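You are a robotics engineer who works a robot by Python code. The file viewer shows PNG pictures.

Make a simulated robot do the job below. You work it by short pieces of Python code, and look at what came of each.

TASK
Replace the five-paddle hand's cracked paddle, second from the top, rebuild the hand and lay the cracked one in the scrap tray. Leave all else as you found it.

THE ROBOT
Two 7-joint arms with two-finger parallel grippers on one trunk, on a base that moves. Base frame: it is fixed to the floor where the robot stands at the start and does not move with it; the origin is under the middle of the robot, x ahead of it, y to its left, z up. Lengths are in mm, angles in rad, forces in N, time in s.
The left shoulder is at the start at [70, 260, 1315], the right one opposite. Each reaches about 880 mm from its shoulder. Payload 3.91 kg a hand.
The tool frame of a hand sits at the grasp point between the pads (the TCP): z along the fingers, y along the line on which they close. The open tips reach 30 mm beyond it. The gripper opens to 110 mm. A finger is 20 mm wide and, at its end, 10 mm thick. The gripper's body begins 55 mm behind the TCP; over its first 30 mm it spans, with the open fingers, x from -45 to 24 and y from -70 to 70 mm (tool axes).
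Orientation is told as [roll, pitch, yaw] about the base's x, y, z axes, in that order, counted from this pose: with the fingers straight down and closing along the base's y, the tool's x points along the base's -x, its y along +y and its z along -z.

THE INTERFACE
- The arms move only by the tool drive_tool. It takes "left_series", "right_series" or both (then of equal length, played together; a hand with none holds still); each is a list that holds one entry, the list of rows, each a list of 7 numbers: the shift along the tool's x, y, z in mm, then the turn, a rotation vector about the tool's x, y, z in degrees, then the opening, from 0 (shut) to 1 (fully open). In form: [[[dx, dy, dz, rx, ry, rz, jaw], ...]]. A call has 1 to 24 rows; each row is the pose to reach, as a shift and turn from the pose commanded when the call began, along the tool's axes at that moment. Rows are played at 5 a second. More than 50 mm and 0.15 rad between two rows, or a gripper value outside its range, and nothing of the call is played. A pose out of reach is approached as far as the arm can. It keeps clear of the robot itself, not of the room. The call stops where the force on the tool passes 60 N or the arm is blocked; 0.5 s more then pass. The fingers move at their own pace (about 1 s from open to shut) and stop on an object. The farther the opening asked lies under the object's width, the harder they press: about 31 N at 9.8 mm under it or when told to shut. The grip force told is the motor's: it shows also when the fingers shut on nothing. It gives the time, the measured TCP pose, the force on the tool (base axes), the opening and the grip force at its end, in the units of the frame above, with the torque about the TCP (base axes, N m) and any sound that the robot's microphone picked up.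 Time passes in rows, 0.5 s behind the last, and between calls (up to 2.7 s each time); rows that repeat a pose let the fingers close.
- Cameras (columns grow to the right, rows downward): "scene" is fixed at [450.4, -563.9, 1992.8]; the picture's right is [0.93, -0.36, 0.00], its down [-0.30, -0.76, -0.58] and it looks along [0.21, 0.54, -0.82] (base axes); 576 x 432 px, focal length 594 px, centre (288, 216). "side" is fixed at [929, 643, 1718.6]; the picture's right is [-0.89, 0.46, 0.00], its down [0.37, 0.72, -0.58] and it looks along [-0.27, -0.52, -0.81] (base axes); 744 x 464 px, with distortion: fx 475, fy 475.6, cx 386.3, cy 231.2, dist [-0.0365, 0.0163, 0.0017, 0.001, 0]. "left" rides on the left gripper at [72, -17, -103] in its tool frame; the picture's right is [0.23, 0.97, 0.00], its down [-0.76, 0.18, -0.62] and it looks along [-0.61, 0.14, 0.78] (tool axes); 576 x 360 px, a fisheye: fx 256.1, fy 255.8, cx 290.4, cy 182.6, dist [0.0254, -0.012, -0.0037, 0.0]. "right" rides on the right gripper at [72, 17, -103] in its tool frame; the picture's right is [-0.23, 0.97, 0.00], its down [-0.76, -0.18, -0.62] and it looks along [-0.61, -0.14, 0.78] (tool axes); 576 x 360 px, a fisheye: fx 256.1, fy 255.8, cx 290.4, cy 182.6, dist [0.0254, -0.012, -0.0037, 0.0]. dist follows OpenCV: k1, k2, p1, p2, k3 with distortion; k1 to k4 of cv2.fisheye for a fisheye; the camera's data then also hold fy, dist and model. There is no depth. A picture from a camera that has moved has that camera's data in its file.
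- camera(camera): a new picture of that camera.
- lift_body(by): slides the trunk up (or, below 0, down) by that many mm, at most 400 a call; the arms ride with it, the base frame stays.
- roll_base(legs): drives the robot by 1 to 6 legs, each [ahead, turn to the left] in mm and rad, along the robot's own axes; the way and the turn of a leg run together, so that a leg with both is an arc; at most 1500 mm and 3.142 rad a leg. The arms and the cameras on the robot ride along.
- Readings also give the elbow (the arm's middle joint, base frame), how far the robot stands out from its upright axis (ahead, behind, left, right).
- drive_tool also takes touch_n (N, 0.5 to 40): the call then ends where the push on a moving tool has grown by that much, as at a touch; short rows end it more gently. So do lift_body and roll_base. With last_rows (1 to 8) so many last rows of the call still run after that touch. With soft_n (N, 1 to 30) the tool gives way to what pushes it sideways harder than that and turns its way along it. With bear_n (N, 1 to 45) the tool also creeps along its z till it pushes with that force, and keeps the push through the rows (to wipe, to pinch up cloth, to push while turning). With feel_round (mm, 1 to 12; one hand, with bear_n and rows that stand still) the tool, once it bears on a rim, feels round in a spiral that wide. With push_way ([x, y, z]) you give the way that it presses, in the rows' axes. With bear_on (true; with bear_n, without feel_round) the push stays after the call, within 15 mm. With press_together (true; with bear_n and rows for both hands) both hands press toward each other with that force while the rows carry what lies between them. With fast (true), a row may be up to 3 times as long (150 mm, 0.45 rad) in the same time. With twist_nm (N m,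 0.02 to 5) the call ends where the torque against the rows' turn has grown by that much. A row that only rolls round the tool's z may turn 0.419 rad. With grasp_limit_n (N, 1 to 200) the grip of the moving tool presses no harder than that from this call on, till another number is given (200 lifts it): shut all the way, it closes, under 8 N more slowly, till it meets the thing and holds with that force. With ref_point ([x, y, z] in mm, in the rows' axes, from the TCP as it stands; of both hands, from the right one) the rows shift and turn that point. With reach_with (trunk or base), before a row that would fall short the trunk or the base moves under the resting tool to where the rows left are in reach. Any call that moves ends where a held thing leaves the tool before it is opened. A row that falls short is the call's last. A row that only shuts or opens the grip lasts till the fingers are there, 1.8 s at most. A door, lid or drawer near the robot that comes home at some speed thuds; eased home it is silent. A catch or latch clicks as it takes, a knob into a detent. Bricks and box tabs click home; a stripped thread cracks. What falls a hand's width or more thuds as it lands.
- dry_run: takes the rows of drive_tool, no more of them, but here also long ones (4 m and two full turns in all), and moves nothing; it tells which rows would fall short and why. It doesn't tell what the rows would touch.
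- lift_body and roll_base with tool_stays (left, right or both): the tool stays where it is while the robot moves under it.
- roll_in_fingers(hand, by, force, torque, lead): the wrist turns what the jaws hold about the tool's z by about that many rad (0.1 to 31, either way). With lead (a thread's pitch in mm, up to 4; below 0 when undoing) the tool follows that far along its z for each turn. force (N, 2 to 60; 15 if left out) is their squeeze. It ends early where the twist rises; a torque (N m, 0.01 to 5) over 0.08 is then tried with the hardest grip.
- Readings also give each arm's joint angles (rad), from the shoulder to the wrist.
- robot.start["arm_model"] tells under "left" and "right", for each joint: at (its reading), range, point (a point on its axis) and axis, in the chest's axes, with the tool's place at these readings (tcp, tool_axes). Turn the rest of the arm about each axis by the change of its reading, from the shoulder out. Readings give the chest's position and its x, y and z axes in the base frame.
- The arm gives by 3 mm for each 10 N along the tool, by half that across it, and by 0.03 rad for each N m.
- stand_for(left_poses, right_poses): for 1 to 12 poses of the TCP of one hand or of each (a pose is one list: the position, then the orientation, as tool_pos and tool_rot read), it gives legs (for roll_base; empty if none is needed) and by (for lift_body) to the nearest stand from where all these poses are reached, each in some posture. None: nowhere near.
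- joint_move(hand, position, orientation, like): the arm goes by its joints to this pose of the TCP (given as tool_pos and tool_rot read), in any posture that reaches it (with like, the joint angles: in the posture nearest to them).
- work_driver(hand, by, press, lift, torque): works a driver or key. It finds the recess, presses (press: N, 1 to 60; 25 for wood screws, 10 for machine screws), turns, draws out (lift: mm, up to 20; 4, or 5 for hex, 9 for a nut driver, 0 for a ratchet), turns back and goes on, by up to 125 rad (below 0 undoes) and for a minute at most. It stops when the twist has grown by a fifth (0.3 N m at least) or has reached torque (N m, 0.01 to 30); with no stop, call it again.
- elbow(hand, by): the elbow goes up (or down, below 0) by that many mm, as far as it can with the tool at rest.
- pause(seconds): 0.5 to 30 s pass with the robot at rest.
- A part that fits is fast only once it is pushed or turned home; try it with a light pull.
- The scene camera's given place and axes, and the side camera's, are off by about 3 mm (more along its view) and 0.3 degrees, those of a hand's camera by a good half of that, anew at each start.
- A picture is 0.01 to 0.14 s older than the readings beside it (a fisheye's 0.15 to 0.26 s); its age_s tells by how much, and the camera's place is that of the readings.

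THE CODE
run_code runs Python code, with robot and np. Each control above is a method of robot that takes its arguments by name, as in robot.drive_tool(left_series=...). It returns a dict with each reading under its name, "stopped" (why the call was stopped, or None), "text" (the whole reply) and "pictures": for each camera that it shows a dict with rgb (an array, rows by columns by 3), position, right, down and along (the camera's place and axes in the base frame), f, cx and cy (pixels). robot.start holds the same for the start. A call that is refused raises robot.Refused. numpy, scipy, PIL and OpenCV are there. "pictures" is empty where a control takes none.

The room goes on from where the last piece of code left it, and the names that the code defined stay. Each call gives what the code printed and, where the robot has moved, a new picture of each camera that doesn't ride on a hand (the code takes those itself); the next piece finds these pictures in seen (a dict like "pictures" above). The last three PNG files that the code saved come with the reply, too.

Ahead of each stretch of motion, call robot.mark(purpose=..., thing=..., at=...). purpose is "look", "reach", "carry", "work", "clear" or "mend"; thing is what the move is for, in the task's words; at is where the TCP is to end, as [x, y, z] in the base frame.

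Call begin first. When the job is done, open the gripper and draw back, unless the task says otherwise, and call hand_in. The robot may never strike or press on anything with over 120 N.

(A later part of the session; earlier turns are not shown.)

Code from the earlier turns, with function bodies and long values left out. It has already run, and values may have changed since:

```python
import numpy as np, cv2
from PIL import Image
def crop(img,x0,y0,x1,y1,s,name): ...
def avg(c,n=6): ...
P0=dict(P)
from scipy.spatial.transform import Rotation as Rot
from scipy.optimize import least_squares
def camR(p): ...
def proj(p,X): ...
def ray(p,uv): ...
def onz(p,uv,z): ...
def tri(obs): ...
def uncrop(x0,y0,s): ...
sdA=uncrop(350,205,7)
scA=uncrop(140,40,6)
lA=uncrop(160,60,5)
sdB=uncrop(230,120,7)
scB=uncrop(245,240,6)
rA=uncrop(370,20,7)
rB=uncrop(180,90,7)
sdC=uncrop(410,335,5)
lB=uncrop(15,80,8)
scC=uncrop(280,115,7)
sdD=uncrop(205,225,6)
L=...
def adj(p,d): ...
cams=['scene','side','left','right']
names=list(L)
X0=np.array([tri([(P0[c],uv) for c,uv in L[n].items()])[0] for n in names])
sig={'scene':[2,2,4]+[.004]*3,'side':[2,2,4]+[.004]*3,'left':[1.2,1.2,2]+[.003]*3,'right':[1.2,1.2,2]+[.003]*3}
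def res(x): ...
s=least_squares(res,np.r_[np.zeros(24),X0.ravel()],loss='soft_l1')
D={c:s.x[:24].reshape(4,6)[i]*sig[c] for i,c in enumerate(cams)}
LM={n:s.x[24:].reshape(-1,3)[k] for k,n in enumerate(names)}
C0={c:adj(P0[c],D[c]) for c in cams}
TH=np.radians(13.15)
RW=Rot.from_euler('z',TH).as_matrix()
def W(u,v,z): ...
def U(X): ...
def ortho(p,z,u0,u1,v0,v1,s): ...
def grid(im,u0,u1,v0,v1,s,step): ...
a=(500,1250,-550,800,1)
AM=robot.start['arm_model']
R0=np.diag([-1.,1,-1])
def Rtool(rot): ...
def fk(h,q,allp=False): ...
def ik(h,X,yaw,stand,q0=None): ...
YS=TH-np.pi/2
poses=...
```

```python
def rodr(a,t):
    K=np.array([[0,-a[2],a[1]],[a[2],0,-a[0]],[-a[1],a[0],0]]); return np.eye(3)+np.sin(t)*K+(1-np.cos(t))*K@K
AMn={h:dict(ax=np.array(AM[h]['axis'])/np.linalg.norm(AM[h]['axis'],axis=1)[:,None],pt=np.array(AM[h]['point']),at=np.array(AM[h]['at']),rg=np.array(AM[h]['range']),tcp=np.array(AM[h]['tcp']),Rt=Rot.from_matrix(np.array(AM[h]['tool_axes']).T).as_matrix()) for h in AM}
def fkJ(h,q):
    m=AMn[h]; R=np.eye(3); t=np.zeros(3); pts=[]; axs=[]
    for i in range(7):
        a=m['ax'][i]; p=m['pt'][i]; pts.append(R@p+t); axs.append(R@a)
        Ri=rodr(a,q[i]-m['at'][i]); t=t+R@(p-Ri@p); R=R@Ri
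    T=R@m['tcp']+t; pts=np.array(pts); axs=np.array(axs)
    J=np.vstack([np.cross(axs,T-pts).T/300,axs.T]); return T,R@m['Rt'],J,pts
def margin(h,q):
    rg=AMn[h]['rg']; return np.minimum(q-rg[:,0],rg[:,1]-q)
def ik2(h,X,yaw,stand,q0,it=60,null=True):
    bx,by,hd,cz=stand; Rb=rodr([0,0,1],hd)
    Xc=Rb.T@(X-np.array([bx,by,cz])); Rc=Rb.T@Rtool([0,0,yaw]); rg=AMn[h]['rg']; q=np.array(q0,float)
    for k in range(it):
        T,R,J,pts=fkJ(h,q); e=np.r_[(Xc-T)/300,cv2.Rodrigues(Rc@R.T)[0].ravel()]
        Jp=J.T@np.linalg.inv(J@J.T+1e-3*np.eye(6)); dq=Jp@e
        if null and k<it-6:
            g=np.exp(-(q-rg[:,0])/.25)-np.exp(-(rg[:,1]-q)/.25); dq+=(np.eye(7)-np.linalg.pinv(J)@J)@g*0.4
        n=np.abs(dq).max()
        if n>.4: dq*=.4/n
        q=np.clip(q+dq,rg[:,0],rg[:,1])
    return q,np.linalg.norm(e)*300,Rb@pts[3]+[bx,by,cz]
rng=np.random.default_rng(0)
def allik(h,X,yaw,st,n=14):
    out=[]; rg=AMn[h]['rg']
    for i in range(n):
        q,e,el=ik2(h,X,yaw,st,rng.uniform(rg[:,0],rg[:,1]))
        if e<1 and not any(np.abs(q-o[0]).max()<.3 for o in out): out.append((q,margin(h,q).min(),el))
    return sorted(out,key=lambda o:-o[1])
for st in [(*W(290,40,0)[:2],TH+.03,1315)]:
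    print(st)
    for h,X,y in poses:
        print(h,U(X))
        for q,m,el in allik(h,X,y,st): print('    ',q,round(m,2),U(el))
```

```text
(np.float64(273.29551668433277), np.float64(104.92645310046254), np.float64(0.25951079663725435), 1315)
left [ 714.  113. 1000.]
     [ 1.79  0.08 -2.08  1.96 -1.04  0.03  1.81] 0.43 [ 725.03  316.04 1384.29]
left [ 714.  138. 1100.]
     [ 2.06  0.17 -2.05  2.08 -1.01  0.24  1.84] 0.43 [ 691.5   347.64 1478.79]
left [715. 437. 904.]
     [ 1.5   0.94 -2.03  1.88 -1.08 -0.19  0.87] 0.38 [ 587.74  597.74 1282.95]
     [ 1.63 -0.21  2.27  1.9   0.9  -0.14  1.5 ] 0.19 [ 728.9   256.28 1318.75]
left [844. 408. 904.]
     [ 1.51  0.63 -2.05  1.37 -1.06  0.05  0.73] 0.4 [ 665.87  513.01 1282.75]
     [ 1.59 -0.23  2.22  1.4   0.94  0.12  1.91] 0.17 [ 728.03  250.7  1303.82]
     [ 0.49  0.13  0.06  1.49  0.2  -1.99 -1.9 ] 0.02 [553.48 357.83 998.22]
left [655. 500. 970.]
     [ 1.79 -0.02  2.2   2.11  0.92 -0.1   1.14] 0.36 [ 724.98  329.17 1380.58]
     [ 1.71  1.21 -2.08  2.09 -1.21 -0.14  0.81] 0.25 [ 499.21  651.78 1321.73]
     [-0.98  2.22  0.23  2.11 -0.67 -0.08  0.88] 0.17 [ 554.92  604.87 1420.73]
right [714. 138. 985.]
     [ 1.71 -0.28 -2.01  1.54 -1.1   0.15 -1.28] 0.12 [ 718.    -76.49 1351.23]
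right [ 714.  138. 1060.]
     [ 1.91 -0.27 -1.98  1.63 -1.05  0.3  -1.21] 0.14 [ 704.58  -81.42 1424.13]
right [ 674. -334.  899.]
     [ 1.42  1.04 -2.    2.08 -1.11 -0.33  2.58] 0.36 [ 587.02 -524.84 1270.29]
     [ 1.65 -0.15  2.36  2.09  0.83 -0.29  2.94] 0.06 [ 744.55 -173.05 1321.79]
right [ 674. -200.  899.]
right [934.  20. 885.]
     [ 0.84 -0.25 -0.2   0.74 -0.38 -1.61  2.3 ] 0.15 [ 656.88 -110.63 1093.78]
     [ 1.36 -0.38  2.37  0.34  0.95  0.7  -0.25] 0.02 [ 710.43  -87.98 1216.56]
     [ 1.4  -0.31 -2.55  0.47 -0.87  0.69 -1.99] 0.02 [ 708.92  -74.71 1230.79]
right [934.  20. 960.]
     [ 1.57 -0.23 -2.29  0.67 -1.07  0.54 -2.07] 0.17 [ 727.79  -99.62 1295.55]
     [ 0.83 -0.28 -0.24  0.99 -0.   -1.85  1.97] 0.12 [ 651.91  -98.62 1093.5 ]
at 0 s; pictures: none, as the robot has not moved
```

```python
YR=TH+np.pi/2; YK=TH+np.pi
poses=[('left',W(714,113,1000),YS),('left',W(714,138,1100),YS),('left',W(715,437,904),YS),('left',W(844,408,904),YS),('left',W(655,500,970),YS),('left',W(774,520,970),YS),
('right',W(714,138,985),YR),('right',W(714,138,1060),YR),('right',W(674,-334,899),YK),('right',W(674,-200,899),YK),('right',W(674,-200,1050),YK),('right',W(934,20,885),YR),('right',W(934,20,1000),YR)]
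for u,v,cz in [(290,5,1315),(290,20,1315),(290,20,1240),(260,20,1315)]:
    X=W(u,v,0); st=(X[0],X[1],2*np.arctan2(X[1],X[0]),cz); print(np.round(st,2))
    for h,X,y in poses:
        q,e,el=ik2(h,X,y,st,[1.7,.3,-2.05,1.8,-1.05,0,1]); print('  ',h,U(X),q,round(e,1),round(margin(h,q).min(),2),U(el))
```

```text
[ 281.26   70.84    0.49 1315.  ]
   left [ 714.  113. 1000.] [ 1.78 -0.08 -2.05  1.77 -1.05  0.11  1.57] 0.0 0.32 [ 661.77  314.25 1378.46]
   left [ 714.  138. 1100.] [ 2.04 -0.   -2.02  1.88 -1.01  0.31  1.6 ] 0.0 0.4 [ 629.28  336.95 1472.6 ]
   left [715. 437. 904.] [ 1.53  0.63 -2.06  1.6  -1.06 -0.05  0.7 ] 0.0 0.41 [ 546.86  551.83 1286.27]
   left [844. 408. 904.] [ 1.49  0.26 -2.09  0.93 -1.08  0.24  0.49] 0.0 0.39 [ 628.4   438.93 1268.35]
   left [655. 500. 970.] [ 1.71  0.87 -2.11  1.83 -1.13 -0.02  0.66] 0.0 0.33 [ 471.7   606.57 1336.51]
   left [774. 520. 970.] [ 1.66  0.6  -2.12  1.26 -1.11  0.22  0.43] 0.0 0.35 [ 555.88  544.37 1328.93]
   right [714. 138. 985.] [ 1.73 -0.11 -2.04  1.7  -1.07  0.1   2.06] 0.0 0.29 [ 765.15  -64.92 1360.4 ]
   right [ 714.  138. 1060.] [ 1.92 -0.1  -2.02  1.77 -1.04  0.25  2.12] 0.0 0.3 [ 751.68  -73.28 1432.  ]
   right [ 674. -334.  899.] [ 1.26  1.31 -1.91  2.26 -1.1  -0.46 -0.45] 0.0 0.25 [ 631.75 -543.19 1266.7 ]
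   right [ 674. -200.  899.] [ 1.44  0.8  -2.14  2.32 -1.11 -0.51  0.13] 0.0 0.19 [ 760.24 -398.9  1261.39]
   right [ 674. -200. 1050.] [ 2.01  0.78 -2.23  2.51 -1.13 -0.13  0.4 ] 47.9 0.0 [ 748.25 -398.65 1419.13]
   right [934.  20. 885.] [ 1.44  0.1  -2.07  0.91 -1.08  0.2   1.16] 0.0 0.39 [ 789.21 -139.73 1252.08]
   right [ 934.   20. 1000.] [ 1.71  0.15 -2.15  1.17 -1.1   0.34  1.33] 0.0 0.36 [ 796.93 -159.24 1351.69]
[ 277.85   85.45    0.6  1315.  ]
   left [ 714.  113. 1000.] [ 1.76 -0.23 -2.01  1.63 -1.08  0.16  1.48] 0.0 0.17 [ 636.75  311.63 1370.09]
   left [ 714.  138. 1100.] [ 2.02 -0.15 -1.99  1.75 -1.02  0.36  1.53] 0.0 0.25 [ 607.39  331.4  1466.22]
   left [715. 437. 904.] [ 1.53  0.45 -2.07  1.5  -1.06 -0.    0.7 ] 0.0 0.41 [ 540.73  543.61 1285.89]
   left [844. 408. 904.] [ 1.46  0.02 -2.16  0.69 -1.08  0.37  0.43] 0.0 0.38 [ 617.82  406.23 1257.05]
   left [655. 500. 970.] [ 1.71  0.69 -2.11  1.76 -1.1   0.02  0.68] 0.0 0.36 [ 471.72  602.95 1341.25]
   left [774. 520. 970.] [ 1.65  0.4  -2.13  1.14 -1.11  0.28  0.42] 0.0 0.36 [ 552.07  532.18 1325.88]
   right [714. 138. 985.] [ 1.75  0.04 -2.07  1.86 -1.05  0.03  2.16] 0.0 0.41 [ 794.72  -50.42 1366.39]
   right [ 714.  138. 1060.] [ 1.94  0.05 -2.04  1.94 -1.03  0.19  2.22] 0.0 0.44 [ 780.49  -60.82 1438.48]
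   right [ 674. -334.  899.] [ 0.96  1.51 -1.68  2.28 -1.01 -0.47 -0.57] 0.0 0.23 [ 622.26 -534.05 1281.97]
   right [ 674. -200.  899.] [ 1.38  1.   -2.12  2.39 -1.12 -0.58  0.09] 0.0 0.12 [ 763.29 -402.   1255.35]
   right [ 674. -200. 1050.] [ 2.06  1.01 -2.28  2.51 -1.22 -0.14  0.39] 92.3 0.0 [ 750.45 -411.3  1402.08]
   right [934.  20. 885.] [ 1.47  0.33 -2.05  1.16 -1.06  0.1   1.25] 0.0 0.41 [ 822.31 -156.08 1262.06]
   right [ 934.   20. 1000.] [ 1.74  0.36 -2.14  1.38 -1.1   0.25  1.4 ] 0.0 0.37 [ 824.74 -170.86 1359.67]
[ 277.85   85.45    0.6  1240.  ]
   left [ 714.  113. 1000.] [ 1.96 -0.21 -1.98  1.7  -1.04  0.32  1.55] 0.0 0.19 [ 619.09  310.52 1366.61]
   left [ 714.  138. 1100.] [ 2.2  -0.13 -1.96  1.74 -0.99  0.54  1.54] 0.0 0.28 [ 575.57  327.19 1450.27]
   left [715. 437. 904.] [ 1.72  0.46 -2.12  1.63 -1.08  0.1   0.79] 0.0 0.38 [ 535.6   548.25 1276.02]
   left [844. 408. 904.] [ 1.63  0.08 -2.17  0.91 -1.12  0.4   0.54] 0.0 0.35 [ 614.06  429.24 1246.66]
   left [655. 500. 970.] [ 1.91  0.69 -2.17  1.84 -1.14  0.16  0.74] 0.0 0.32 [ 460.03  599.69 1326.73]
   left [774. 520. 970.] [ 1.82  0.41 -2.19  1.23 -1.14  0.38  0.47] 0.0 0.32 [ 543.4   532.69 1309.59]
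   right [714. 138. 985.] [ 1.94  0.05 -2.04  1.94 -1.03  0.19  2.22] 0.0 0.44 [ 780.49  -60.82 1363.48]
   right [ 714.  138. 1060.] [ 2.12  0.07 -2.01  1.96 -1.    0.37  2.24] 0.0 0.46 [ 756.41  -78.37 1427.49]
   right [ 674. -334.  899.] [ 1.05  1.6  -1.46  2.46 -1.29 -0.31 -0.39] 0.0 0.05 [ 601.79 -545.37 1233.38]
   right [ 674. -200.  899.] [ 1.71  0.98 -2.24  2.51 -1.19 -0.42  0.29] 31.6 0.0 [ 772.43 -395.95 1252.14]
   right [ 674. -200. 1050.] [ 2.41  1.05 -2.23  2.51 -1.24  0.23  0.42] 109.9 0.0 [ 707.06 -436.54 1383.13]
   right [934.  20. 885.] [ 1.65  0.36 -2.11  1.32 -1.09  0.19  1.36] 0.0 0.38 [ 826.93 -167.07 1251.42]
   right [ 934.   20. 1000.] [ 1.91  0.36 -2.18  1.44 -1.12  0.37  1.44] 0.0 0.34 [ 813.08 -174.93 1344.08]
[ 248.63   78.63    0.61 1315.  ]
   left [ 714.  113. 1000.] [ 1.74 -0.27 -2.02  1.46 -1.09  0.22  1.37] 0.0 0.13 [ 604.    300.87 1363.03]
   left [ 714.  138. 1100.] [ 2.01 -0.2  -2.01  1.59 -1.03  0.42  1.42] 0.0 0.21 [ 578.24  319.36 1457.15]
   left [715. 437. 904.] [ 1.52  0.35 -2.07  1.34 -1.06  0.07  0.63] 0.0 0.41 [ 525.35  520.48 1282.44]
   left [844. 408. 904.] [ 1.42 -0.18 -2.57  0.39 -0.82  0.82  0.62] 34.1 0.0 [ 594.01  345.8  1234.7 ]
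   left [655. 500. 970.] [ 1.7   0.59 -2.11  1.62 -1.1   0.08  0.63] 0.0 0.37 [ 461.47  585.17 1340.59]
   left [774. 520. 970.] [ 1.61  0.26 -2.16  0.89 -1.12  0.39  0.32] 0.0 0.34 [ 545.32  495.03 1313.5 ]
   right [714. 138. 985.] [ 1.74  0.08 -2.08  1.8  -1.05  0.06  2.07] 0.0 0.41 [ 773.01  -59.41 1365.23]
   right [ 714.  138. 1060.] [ 1.93  0.09 -2.06  1.88 -1.03  0.21  2.13] 0.0 0.43 [ 759.26  -68.96 1435.38]
   right [ 674. -334.  899.] [ 1.02  1.5  -1.69  2.21 -1.03 -0.41 -0.59] 0.0 0.3 [ 604.72 -526.76 1282.56]
   right [ 674. -200.  899.] [ 1.39  1.04 -2.07  2.32 -1.11 -0.5  -0.01] 0.0 0.2 [ 731.51 -408.89 1261.41]
   right [ 674. -200. 1050.] [ 2.06  1.05 -2.25  2.51 -1.24 -0.09  0.28] 47.0 0.0 [ 719.65 -417.28 1395.08]
   right [934.  20. 885.] [ 1.45  0.3  -2.06  1.   -1.06  0.18  1.15] 0.0 0.4 [ 793.07 -139.3  1256.73]
   right [ 934.   20. 1000.] [ 1.72  0.35 -2.15  1.24 -1.11  0.3   1.3 ] 0.0 0.35 [ 798.03 -158.02 1352.98]
at 0 s; pictures: none, as the robot has not moved
```

```python
X=W(262,30,0); st=(X[0],X[1],0.40,1315)
for h,Xp,y in poses+[('right',W(714,138,1100),YS),('right',W(800,-60,950),YK)]:
    q,e,el=ik2(h,Xp,y,st,[1.7,.3,-2.05,1.8,-1.05,0,1 if y!=YS or h=='left' else -1]); print('  ',h,U(Xp),q,round(e,1),round(margin(h,q).min(),2))
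def arcs(p):
    x,y,hd=0.,0.,0.
    for a,t in [(p[0],p[1]),(p[0],0.40-p[1])]:
        c=a*np.sinc(t/2/np.pi); x+=c*np.cos(hd+t/2); y+=c*np.sin(hd+t/2); hd+=t
    return [x-X[0],y-X[1]]
p=least_squares(arcs,[130,.5]).x; print(p)
robot.mark(purpose='reach',thing="five-paddle hand's cover",at=[float(X[0]+498*np.cos(.4)-25*np.sin(.4)),float(X[1]+498*np.sin(.4)+25*np.cos(.4)),1219.])
r=robot.roll_base(legs=[[float(p[0]),float(p[1])],[float(p[0]),float(.4-p[1])]]); print(r['text'])
```

```text
left [ 714.  113. 1000.] [ 1.77 -0.05 -2.06  1.72 -1.05  0.13  1.58] 0.0 0.35
   left [ 714.  138. 1100.] [ 2.03  0.03 -2.04  1.84 -1.01  0.33  1.62] 0.0 0.43
   left [715. 437. 904.] [ 1.52  0.68 -2.05  1.63 -1.06 -0.06  0.77] 0.0 0.4
   left [844. 408. 904.] [ 1.49  0.32 -2.08  0.95 -1.08  0.23  0.54] 0.0 0.39
   left [655. 500. 970.] [ 1.71  0.93 -2.11  1.87 -1.14 -0.04  0.73] 0.0 0.32
   left [774. 520. 970.] [ 1.67  0.67 -2.12  1.31 -1.12  0.19  0.49] 0.0 0.35
   right [714. 138. 985.] [ 1.72 -0.14 -2.04  1.59 -1.07  0.14  1.9 ] 0.0 0.26
   right [ 714.  138. 1060.] [ 1.91 -0.13 -2.03  1.67 -1.04  0.29  1.96] 0.0 0.27
   right [ 674. -334.  899.] [ 1.38  1.2  -1.96  2.1  -1.1  -0.34 -0.57] 0.0 0.37
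   right [ 674. -200.  899.] [ 1.47  0.78 -2.1   2.17 -1.1  -0.39 -0.08] 0.0 0.34
   right [ 674. -200. 1050.] [ 1.98  0.78 -2.19  2.43 -1.15 -0.04  0.16] 0.0 0.08
   right [934.  20. 885.] [ 1.41 -0.14 -2.37  0.51 -0.98  0.56  1.05] 0.0 0.2
   right [ 934.   20. 1000.] [ 1.67 -0.02 -2.21  0.84 -1.12  0.49  1.11] 0.0 0.34
   right [ 714.  138. 1100.] [ 2.01 -0.12 -2.02  1.69 -1.02  0.38 -1.16] 0.0 0.28
   right [800. -60. 950.] [ 1.65  0.36 -2.1   1.7  -1.06  0.01 -0.07] 0.0 0.4
[133.19   0.49]
t: 3.4
left_tool_pos: [526.4, 661.8, 1220.3]
left_tool_rot: [-0.001, 0.001, 0.4]
left_wrist_force: [-0.4, -0.2, 0.8]
left_ft_torque: [-0.02, 0.04, 0.02]
left_grip_width: 109.7
left_grasp_force: 0.0
left_joint angles: [-0.543, 2.436, 0.438, 1.88, -1.045, 0.585, 2.471]
left_elbow: [287.0, 641.7, 1556.3]
right_tool_pos: [699.7, 306.1, 1219.8]
right_tool_rot: [-0.004, 0.0, 0.397]
right_wrist_force: [0.1, -0.2, 0.0]
right_ft_torque: [0.01, 0.01, 0.03]
right_grip_width: 110.0
right_grasp_force: 0.0
right_joint angles: [2.358, -0.162, -2.222, 1.567, -0.763, 0.777, -2.918]
right_elbow: [636.3, 63.9, 1560.8]
trunk travel left (down, up): [-825.0, 115.0]
robot x, y, heading: [248.5, 89.4, 0.396]
stands out: [546.0, 284.0, 579.0, 325.0]
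chest position: [250.8, 91.1, 1314.3]
chest axes: [[0.9219, 0.3873, 0.001], [-0.3873, 0.9219, -0.0004], [-0.0011, 0.0, 1.0]]
at 3 s; pictures: scene, side
```

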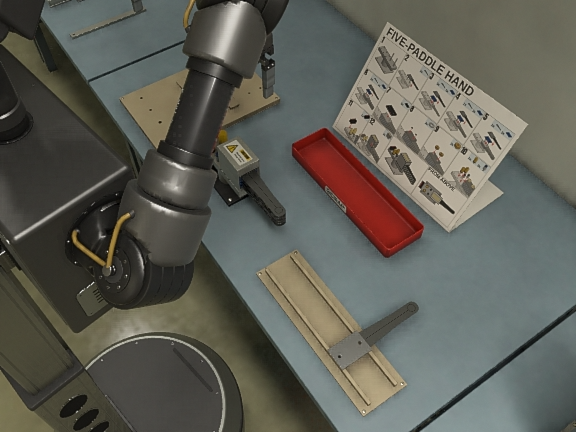

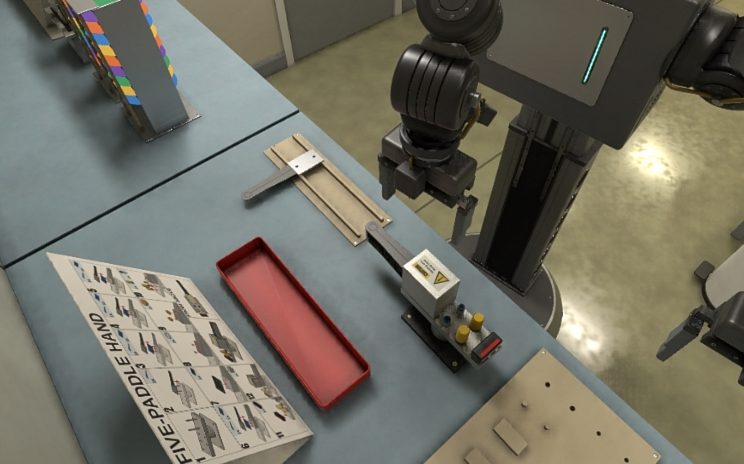

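```python
S={'r':r}
SH={}
def shot(name,c,n=10):
    rs=[robot.camera(camera=c) for i in range(n)]
    p=dict(rs[-1]['pictures'][c]); p['rgb']=np.mean([x['pictures'][c]['rgb'].astype(float) for x in rs],0).round().astype(np.uint8)
    p['cam']=c; p['read']={k:v for k,v in S['r'].items() if k not in('pictures','text')}
    SH[name]=p; return p
rr=robot.camera(camera='right'); print(rr.keys(), rr['text'])
for c in ['left','right']:
    p=shot(c+'1',c)
    for pp,rd in [(P0[c],robot.start),(p,r)]:
        Rt=Rtool(rd[c+'_tool_rot']); print(c,Rt.T@(pp['position']-rd[c+'_tool_pos']),np.round(camR(pp)@Rt,4).tolist())
def ov(p,pts,x0=0,y0=0,x1=None,y1=None,s=2,col=(0,255,0)):
    im=cv2.resize(p['rgb'][y0:y1,x0:x1],None,fx=s,fy=s,interpolation=cv2.INTER_CUBIC)
    if len(pts):
        for uv in proj(p,pts):
            cv2.circle(im,(int(((uv[0]-x0+.5)*s-.5)*16),int(((uv[1]-y0+.5)*s-.5)*16)),32,col,-1,cv2.LINE_AA,4)
    return im
def save(im,n): Image.fromarray(im).save(n)
save(ov(adj(SH['right1'],D['right']),list(LM.values()),0,0,576,260,2.6),'a.png')
save(ov(adj(SH['left1'],D['left']),list(LM.values()),0,0,576,260,2.6),'b.png')
```

```text
dict_keys(['stopped', 'text', 'taken', 'pictures']) taken
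left [  71.42  -14.53 -103.44] [[0.2241, 0.9746, 0.0014], [-0.7607, 0.1759, -0.6248], [-0.6092, 0.1389, 0.7807]]
left [  72.11  -14.28 -102.81] [[0.225, 0.9744, -0.0002], [-0.7611, 0.1757, -0.6243], [-0.6083, 0.1406, 0.7812]]
right [  72.69   16.7  -103.66] [[-0.2255, 0.9742, 0.0017], [-0.763, -0.1755, -0.6221], [-0.6057, -0.1415, 0.783]]
right [  72.09   16.69 -104.57] [[-0.2267, 0.974, -0.0019], [-0.7606, -0.1783, -0.6242], [-0.6083, -0.1401, 0.7812]]
at 3 s; pictures: a.png, b.png
```

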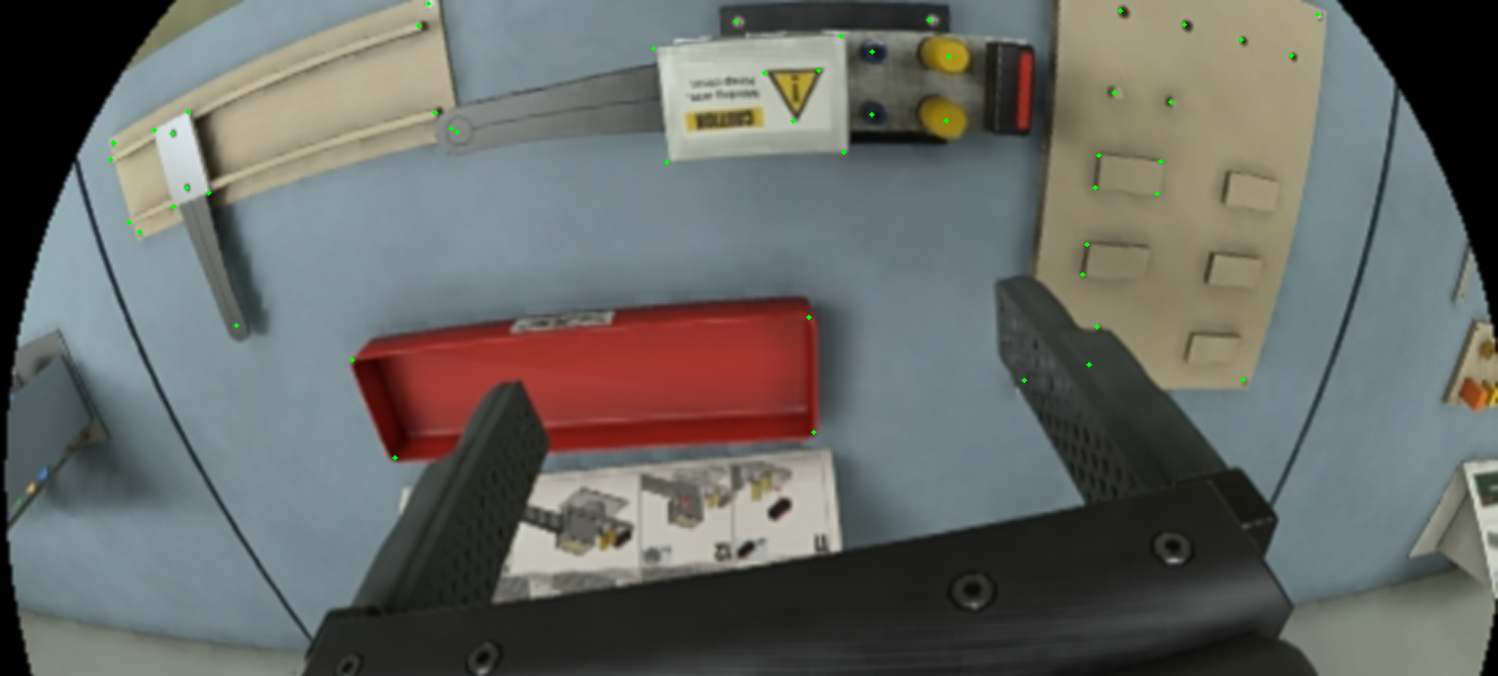

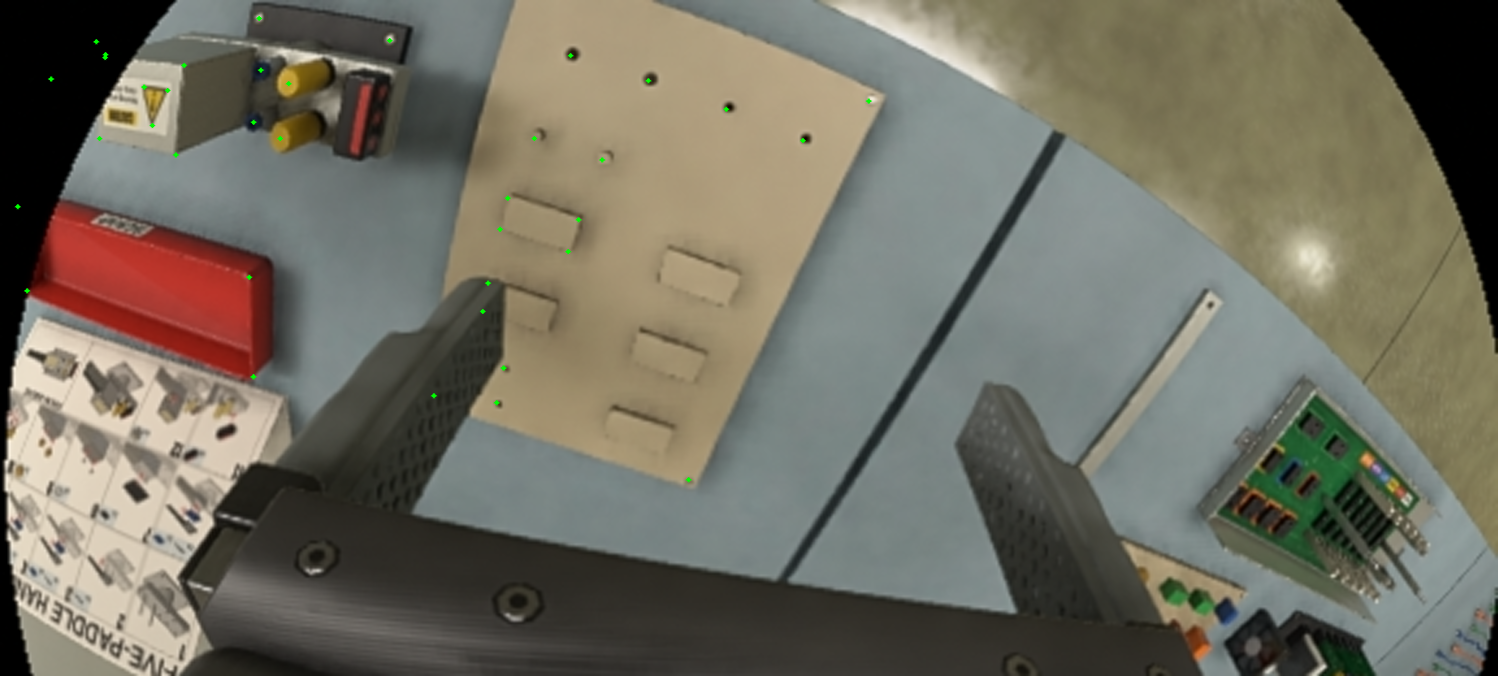

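```python
from scipy.spatial.transform import Slerp
CMD={}; JAW={'left':1.,'right':1.}
def meas(h,r=None):
    r=r or S['r']; return np.array(r[h+'_tool_pos'],float),Rtool(r[h+'_tool_rot'])
def sync(h): CMD[h]=meas(h)
sync('left'); sync('right')
def yawof(R): return Rot.from_matrix(R@R0).as_euler('xyz')[2]
def asR(o): return Rtool([0,0,o]) if np.isscalar(o) else np.array(o)
def plan(h,wps,step=40.,astep=0.13,n=None,blend=0.,hold=0,ease=True):
    """wps: list of (pos, yaw or R, jaw). Returns poses along a rounded polyline."""
    p0,Rs=CMD[h]; Ps=[p0]+[np.array(w[0],float) for w in wps]; Rs=[Rs]+[asR(w[1]) for w in wps]; Js=[JAW[h]]+[w[2] for w in wps]
    cost=[max(np.linalg.norm(Ps[i+1]-Ps[i])/(wps[i][3] if len(wps[i])>3 else step),Rot.from_matrix(Rs[i].T@Rs[i+1]).magnitude()/astep,1e-3) for i in range(len(wps))]
    T=np.r_[0,np.cumsum(cost)]; sl=Slerp(T,Rot.from_matrix(Rs)); Ps=np.array(Ps)
    if n is None: n=max(1,int(np.ceil(T[-1]+(1 if ease and T[-1]>1.5 else 0))))
    w=np.ones(n)
    if ease and n>2: w[0]=w[-1]=.5
    ts=np.minimum(np.cumsum(w)/w.sum()*T[-1],T[-1]); out=[]
    for t in ts:
        b=min(blend,t,T[-1]-t); tt=np.linspace(t-b,t+b,9)
        out.append((np.array([np.interp(tt,T,Ps[:,k]).mean() for k in range(3)]),sl(t).as_matrix(),float(np.interp(t,T,Js))))
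    return out+[out[-1]]*hold
def rows(h,ps):
    p0,Rc=CMD[h]; return [[*map(float,Rc.T@(p-p0)),*map(float,Rot.from_matrix(Rc.T@R).as_rotvec(degrees=True)),float(np.clip(j,0,1))] for p,R,j in ps]
def status(h,r=None):
    r=r or S['r']; p,R=meas(h,r)
    print(h,'t',r['t'],'uvz',U(p),'rot',np.round(np.array(r[h+'_tool_rot'])-[0,0,TH],3).tolist(),'cmd',U(CMD[h][0]),'F',U(r[h+'_wrist_force']),'T',U(r[h+'_ft_torque']),'w',r[h+'_grip_width'],'g',r[h+'_grasp_force'],'q',np.array(r[h+'_joint angles']),'stop:',r['stopped'])
known=('t:','left_','right_','trunk','robot x','stands','chest')
def extra(r):
    for l in r['text'].split('\n'):
        if not l.startswith(known) or 'mean' in l: print('   >',l)
def run(d,**kw):
    n=max(len(v) for v in d.values()); d={h:v+[v[-1]]*(n-len(v)) for h,v in d.items()}
    r=robot.drive_tool(**{h+'_series':[rows(h,v)] for h,v in d.items()},**kw); S['r']=r
    for h,v in d.items():
        CMD[h]=v[-1][:2]; JAW[h]=v[-1][2]; status(h)
    extra(r); return r
def go(h,wps,step=40.,astep=.13,n=None,blend=0.,hold=0,ease=True,**kw):
    return run({h:plan(h,wps,step,astep,n,blend,hold,ease)},**kw)
def mark(purpose,thing,at): robot.mark(purpose=purpose,thing=thing,at=[float(x) for x in at])
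mark('reach','cover',W(714,138.5,996))
go('right',[(W(714,138.5,1060),YS,.76)])
p=shot('r_cov1','right')
save(ov(adj(p,D['right']),list(LM.values()),0,0,576,260,2.6),'a.png')
Rt=meas('right')[1]; print(Rt.T@(p['position']-meas('right')[0]),np.round(camR(p)@Rt,4).tolist())
```

```text
right t 7.4 uvz [ 714.57  137.75 1059.9 ] rot [-0.002, 0.004, -1.572] cmd [ 714.   138.5 1060. ] F [ 0.37 -0.6  -0.2 ] T [-0.02 -0.03 -0.01] w 83.3 g 0.0 q [ 1.92 -0.13 -2.03  1.68 -1.04  0.29 -1.17] stop: None
   > right joints allow a turn about the tool's z of: [4.189, -2.094]
[  75.15   18.33 -102.54] [[-0.2284, 0.9736, -0.0028], [-0.7607, -0.1802, -0.6236], [-0.6076, -0.1403, 0.7818]]
at 7 s; pictures: scene, side, a.png
```

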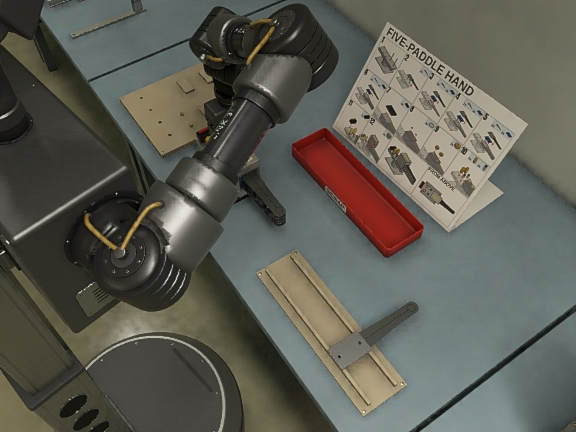

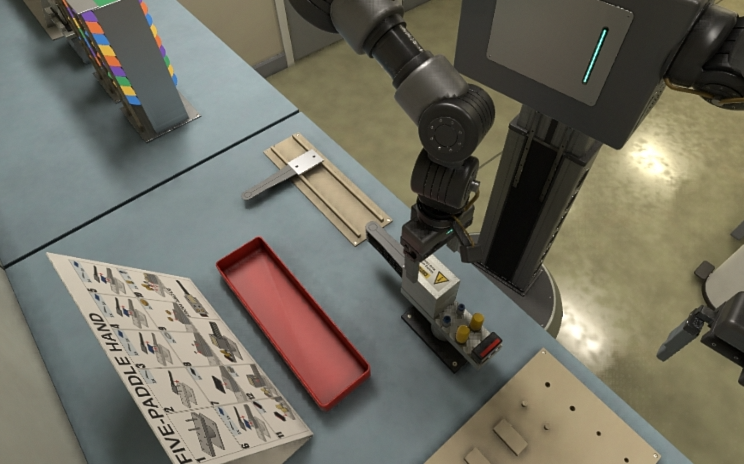

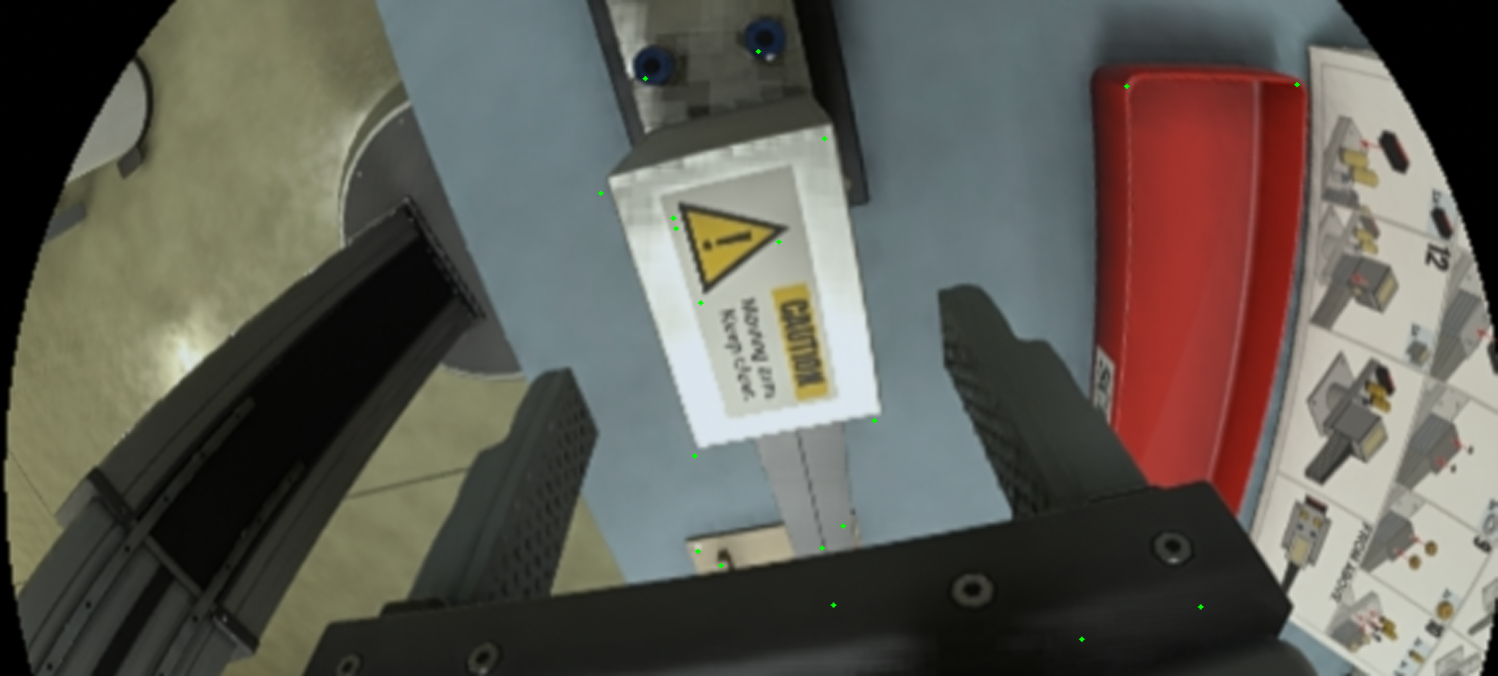

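```python
MOUNT={'right':(np.array([72,16.6,-103.5]),np.array([[-0.2250,0.9744,0],[-0.7611,-0.1757,-0.6243],[-0.6083,-0.1404,0.7812]])),
       'left':(np.array([72,-16.6,-103.5]),np.array([[0.2250,0.9744,0],[-0.7611,0.1757,-0.6243],[-0.6083,0.1404,0.7812]]))}
def camat(p,pose=None,mount=None):
    h=p['cam']; T,R=pose if pose is not None else meas(h,p['read']); t,M=mount if mount is not None else MOUNT[h]
    q=dict(p); q['position']=T+R@t; q['right'],q['down'],q['along']=M@R.T; return q
def toolcam(p): return camat(p,(np.zeros(3),np.eye(3)))
q=camat(SH['r_cov1']); uc=uncrop(0,0,2.6)
for uv in [(608,178),(833,124),(880,413),(700,447)]: print(U(onz(q,uc(*uv),996)))
tc=toolcam(SH['r_cov1'])
for uv in [(569,368),(598,433),(938,291),(945,358)]: print(onz(tc,uc(*uv),30))
crop(SH['r_cov1']['rgb'],170,90,430,230,6,'a.png')
```

```text
[686.26 181.5  996.  ]
[743.72 181.65 996.  ]
[743.05  95.   996.  ]
[686.55  94.79 996.  ]
[  9.31 -42.75  30.  ]
[ -9.92 -42.58  30.  ]
[ 9.46 43.02 30.  ]
[-7.78 43.22 30.  ]
at 7 s; pictures: a.png
```

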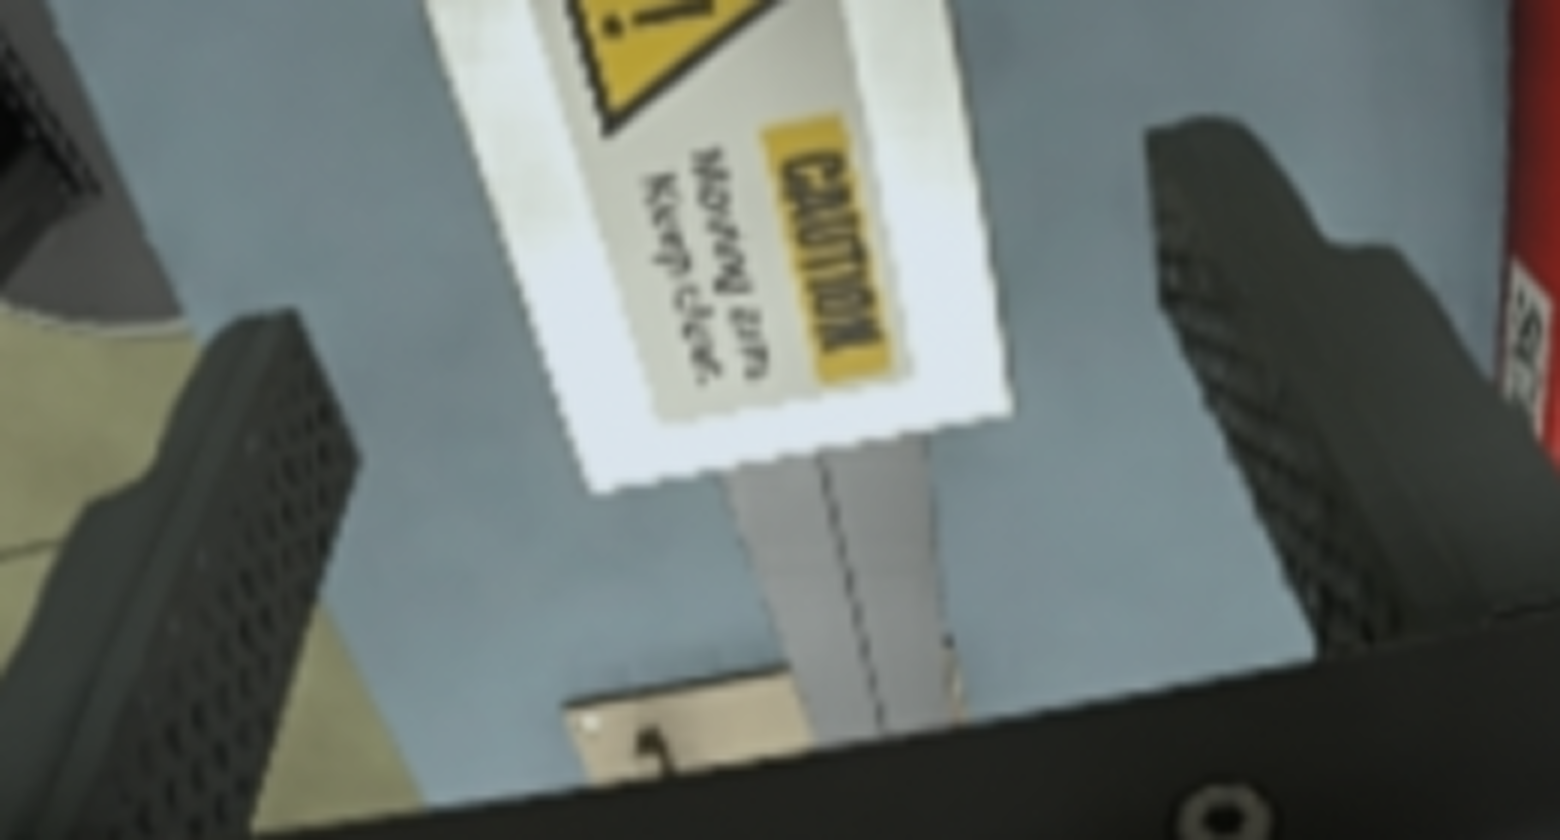

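```python
COV=W(714.5,138.5,998)
ps=plan('right',[(COV,YS,.62)],step=25)
ps+=[(ps[-1][0],ps[-1][1],.42)]*2
mark('reach','cover',COV)
r=run({'right':ps})
p=shot('r_cov2','right')
save(ov(p,[],0,0,576,260,2.6),'a.png')
```

```text
right t 9.5 uvz [715.43 139.19 996.5 ] rot [-0.002, -0.001, -1.571] cmd [714.5 138.5 998. ] F [-0.12 -0.07  0.3 ] T [-0.04 -0.12 -0.03] w 57.8 g 31.1 q [ 1.8  -0.16 -2.12  1.62 -0.98  0.2  -1.19] stop: None
   > left_mean force: [-0.15, 0.23, 0.48]
   > right_mean force: [0.57, 0.19, -0.06]
   > right joints allow a turn about the tool's z of: [4.363, -1.92]
at 10 s; pictures: scene, side, a.png
```

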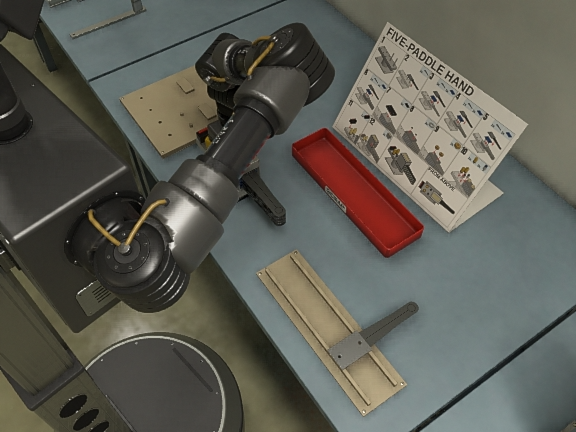

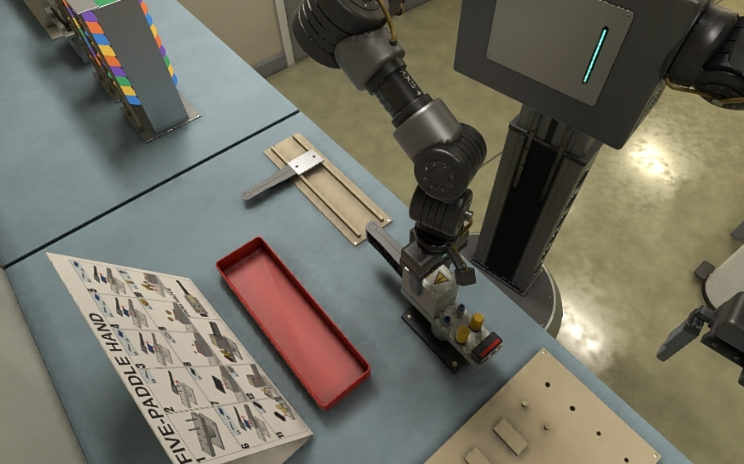

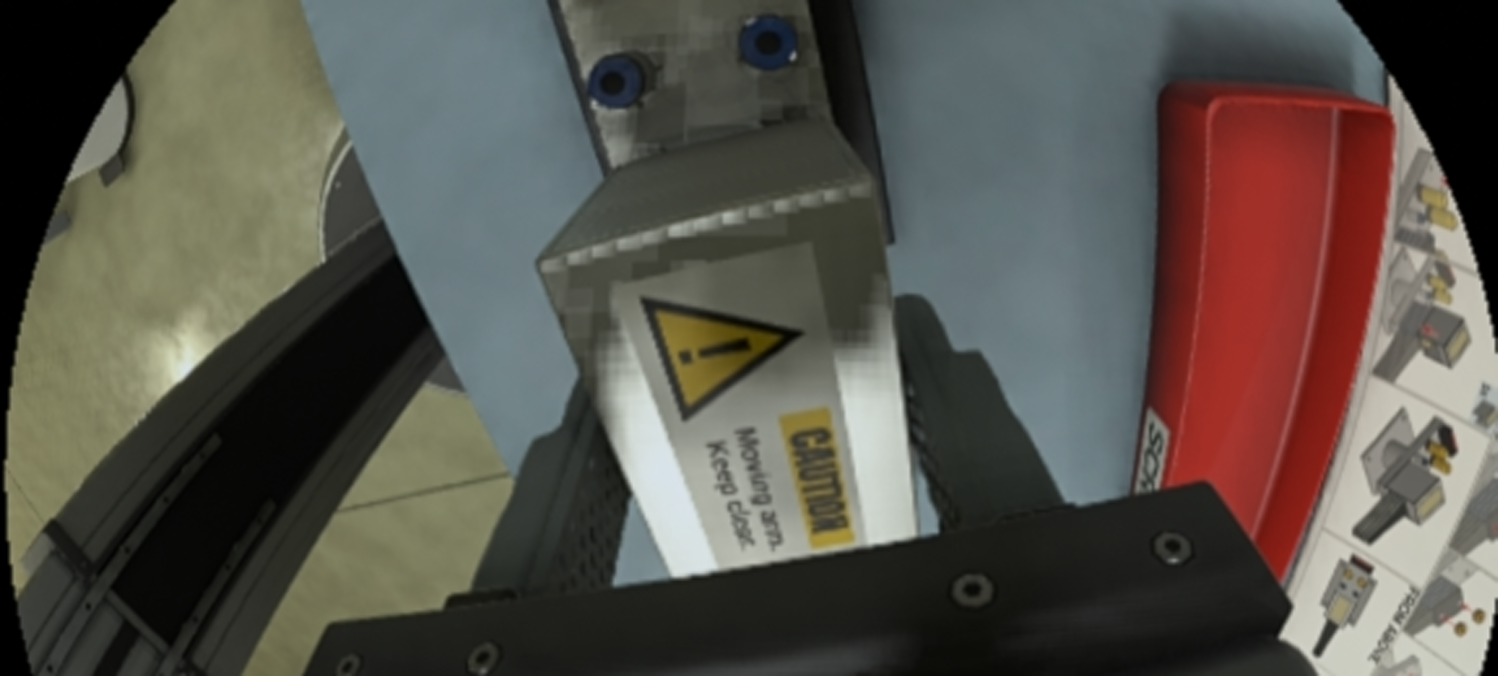

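```python
COV_read=meas('right')
mark('carry','cover',COV+[0,0,92])
r=go('right',[(COV+[0,0,92],YS,.42)],step=12,touch_n=20)
p=shot('r_cov3','right'); sdp=shot('sd3','side',3); scp=shot('sc3','scene',3)
save(ov(p,[],0,0,576,260,2.6),'a.png')
crop(sdp['rgb'],350,205,520,385,7,'b.png')
```

```text
right t 13.6 uvz [ 715.38  138.99 1090.3 ] rot [-0.002, -0.001, -1.571] cmd [ 714.5  138.5 1090. ] F [ 0.28 -0.58 -1.5 ] T [-0.   -0.05  0.02] w 57.8 g 31.8 q [ 1.97 -0.12 -1.99  1.68 -1.06  0.35 -1.17] stop: None
   > right joints allow a turn about the tool's z of: [4.189, -2.094]
   > heard: pop
at 14 s; pictures: scene, side, a.png, b.png
```

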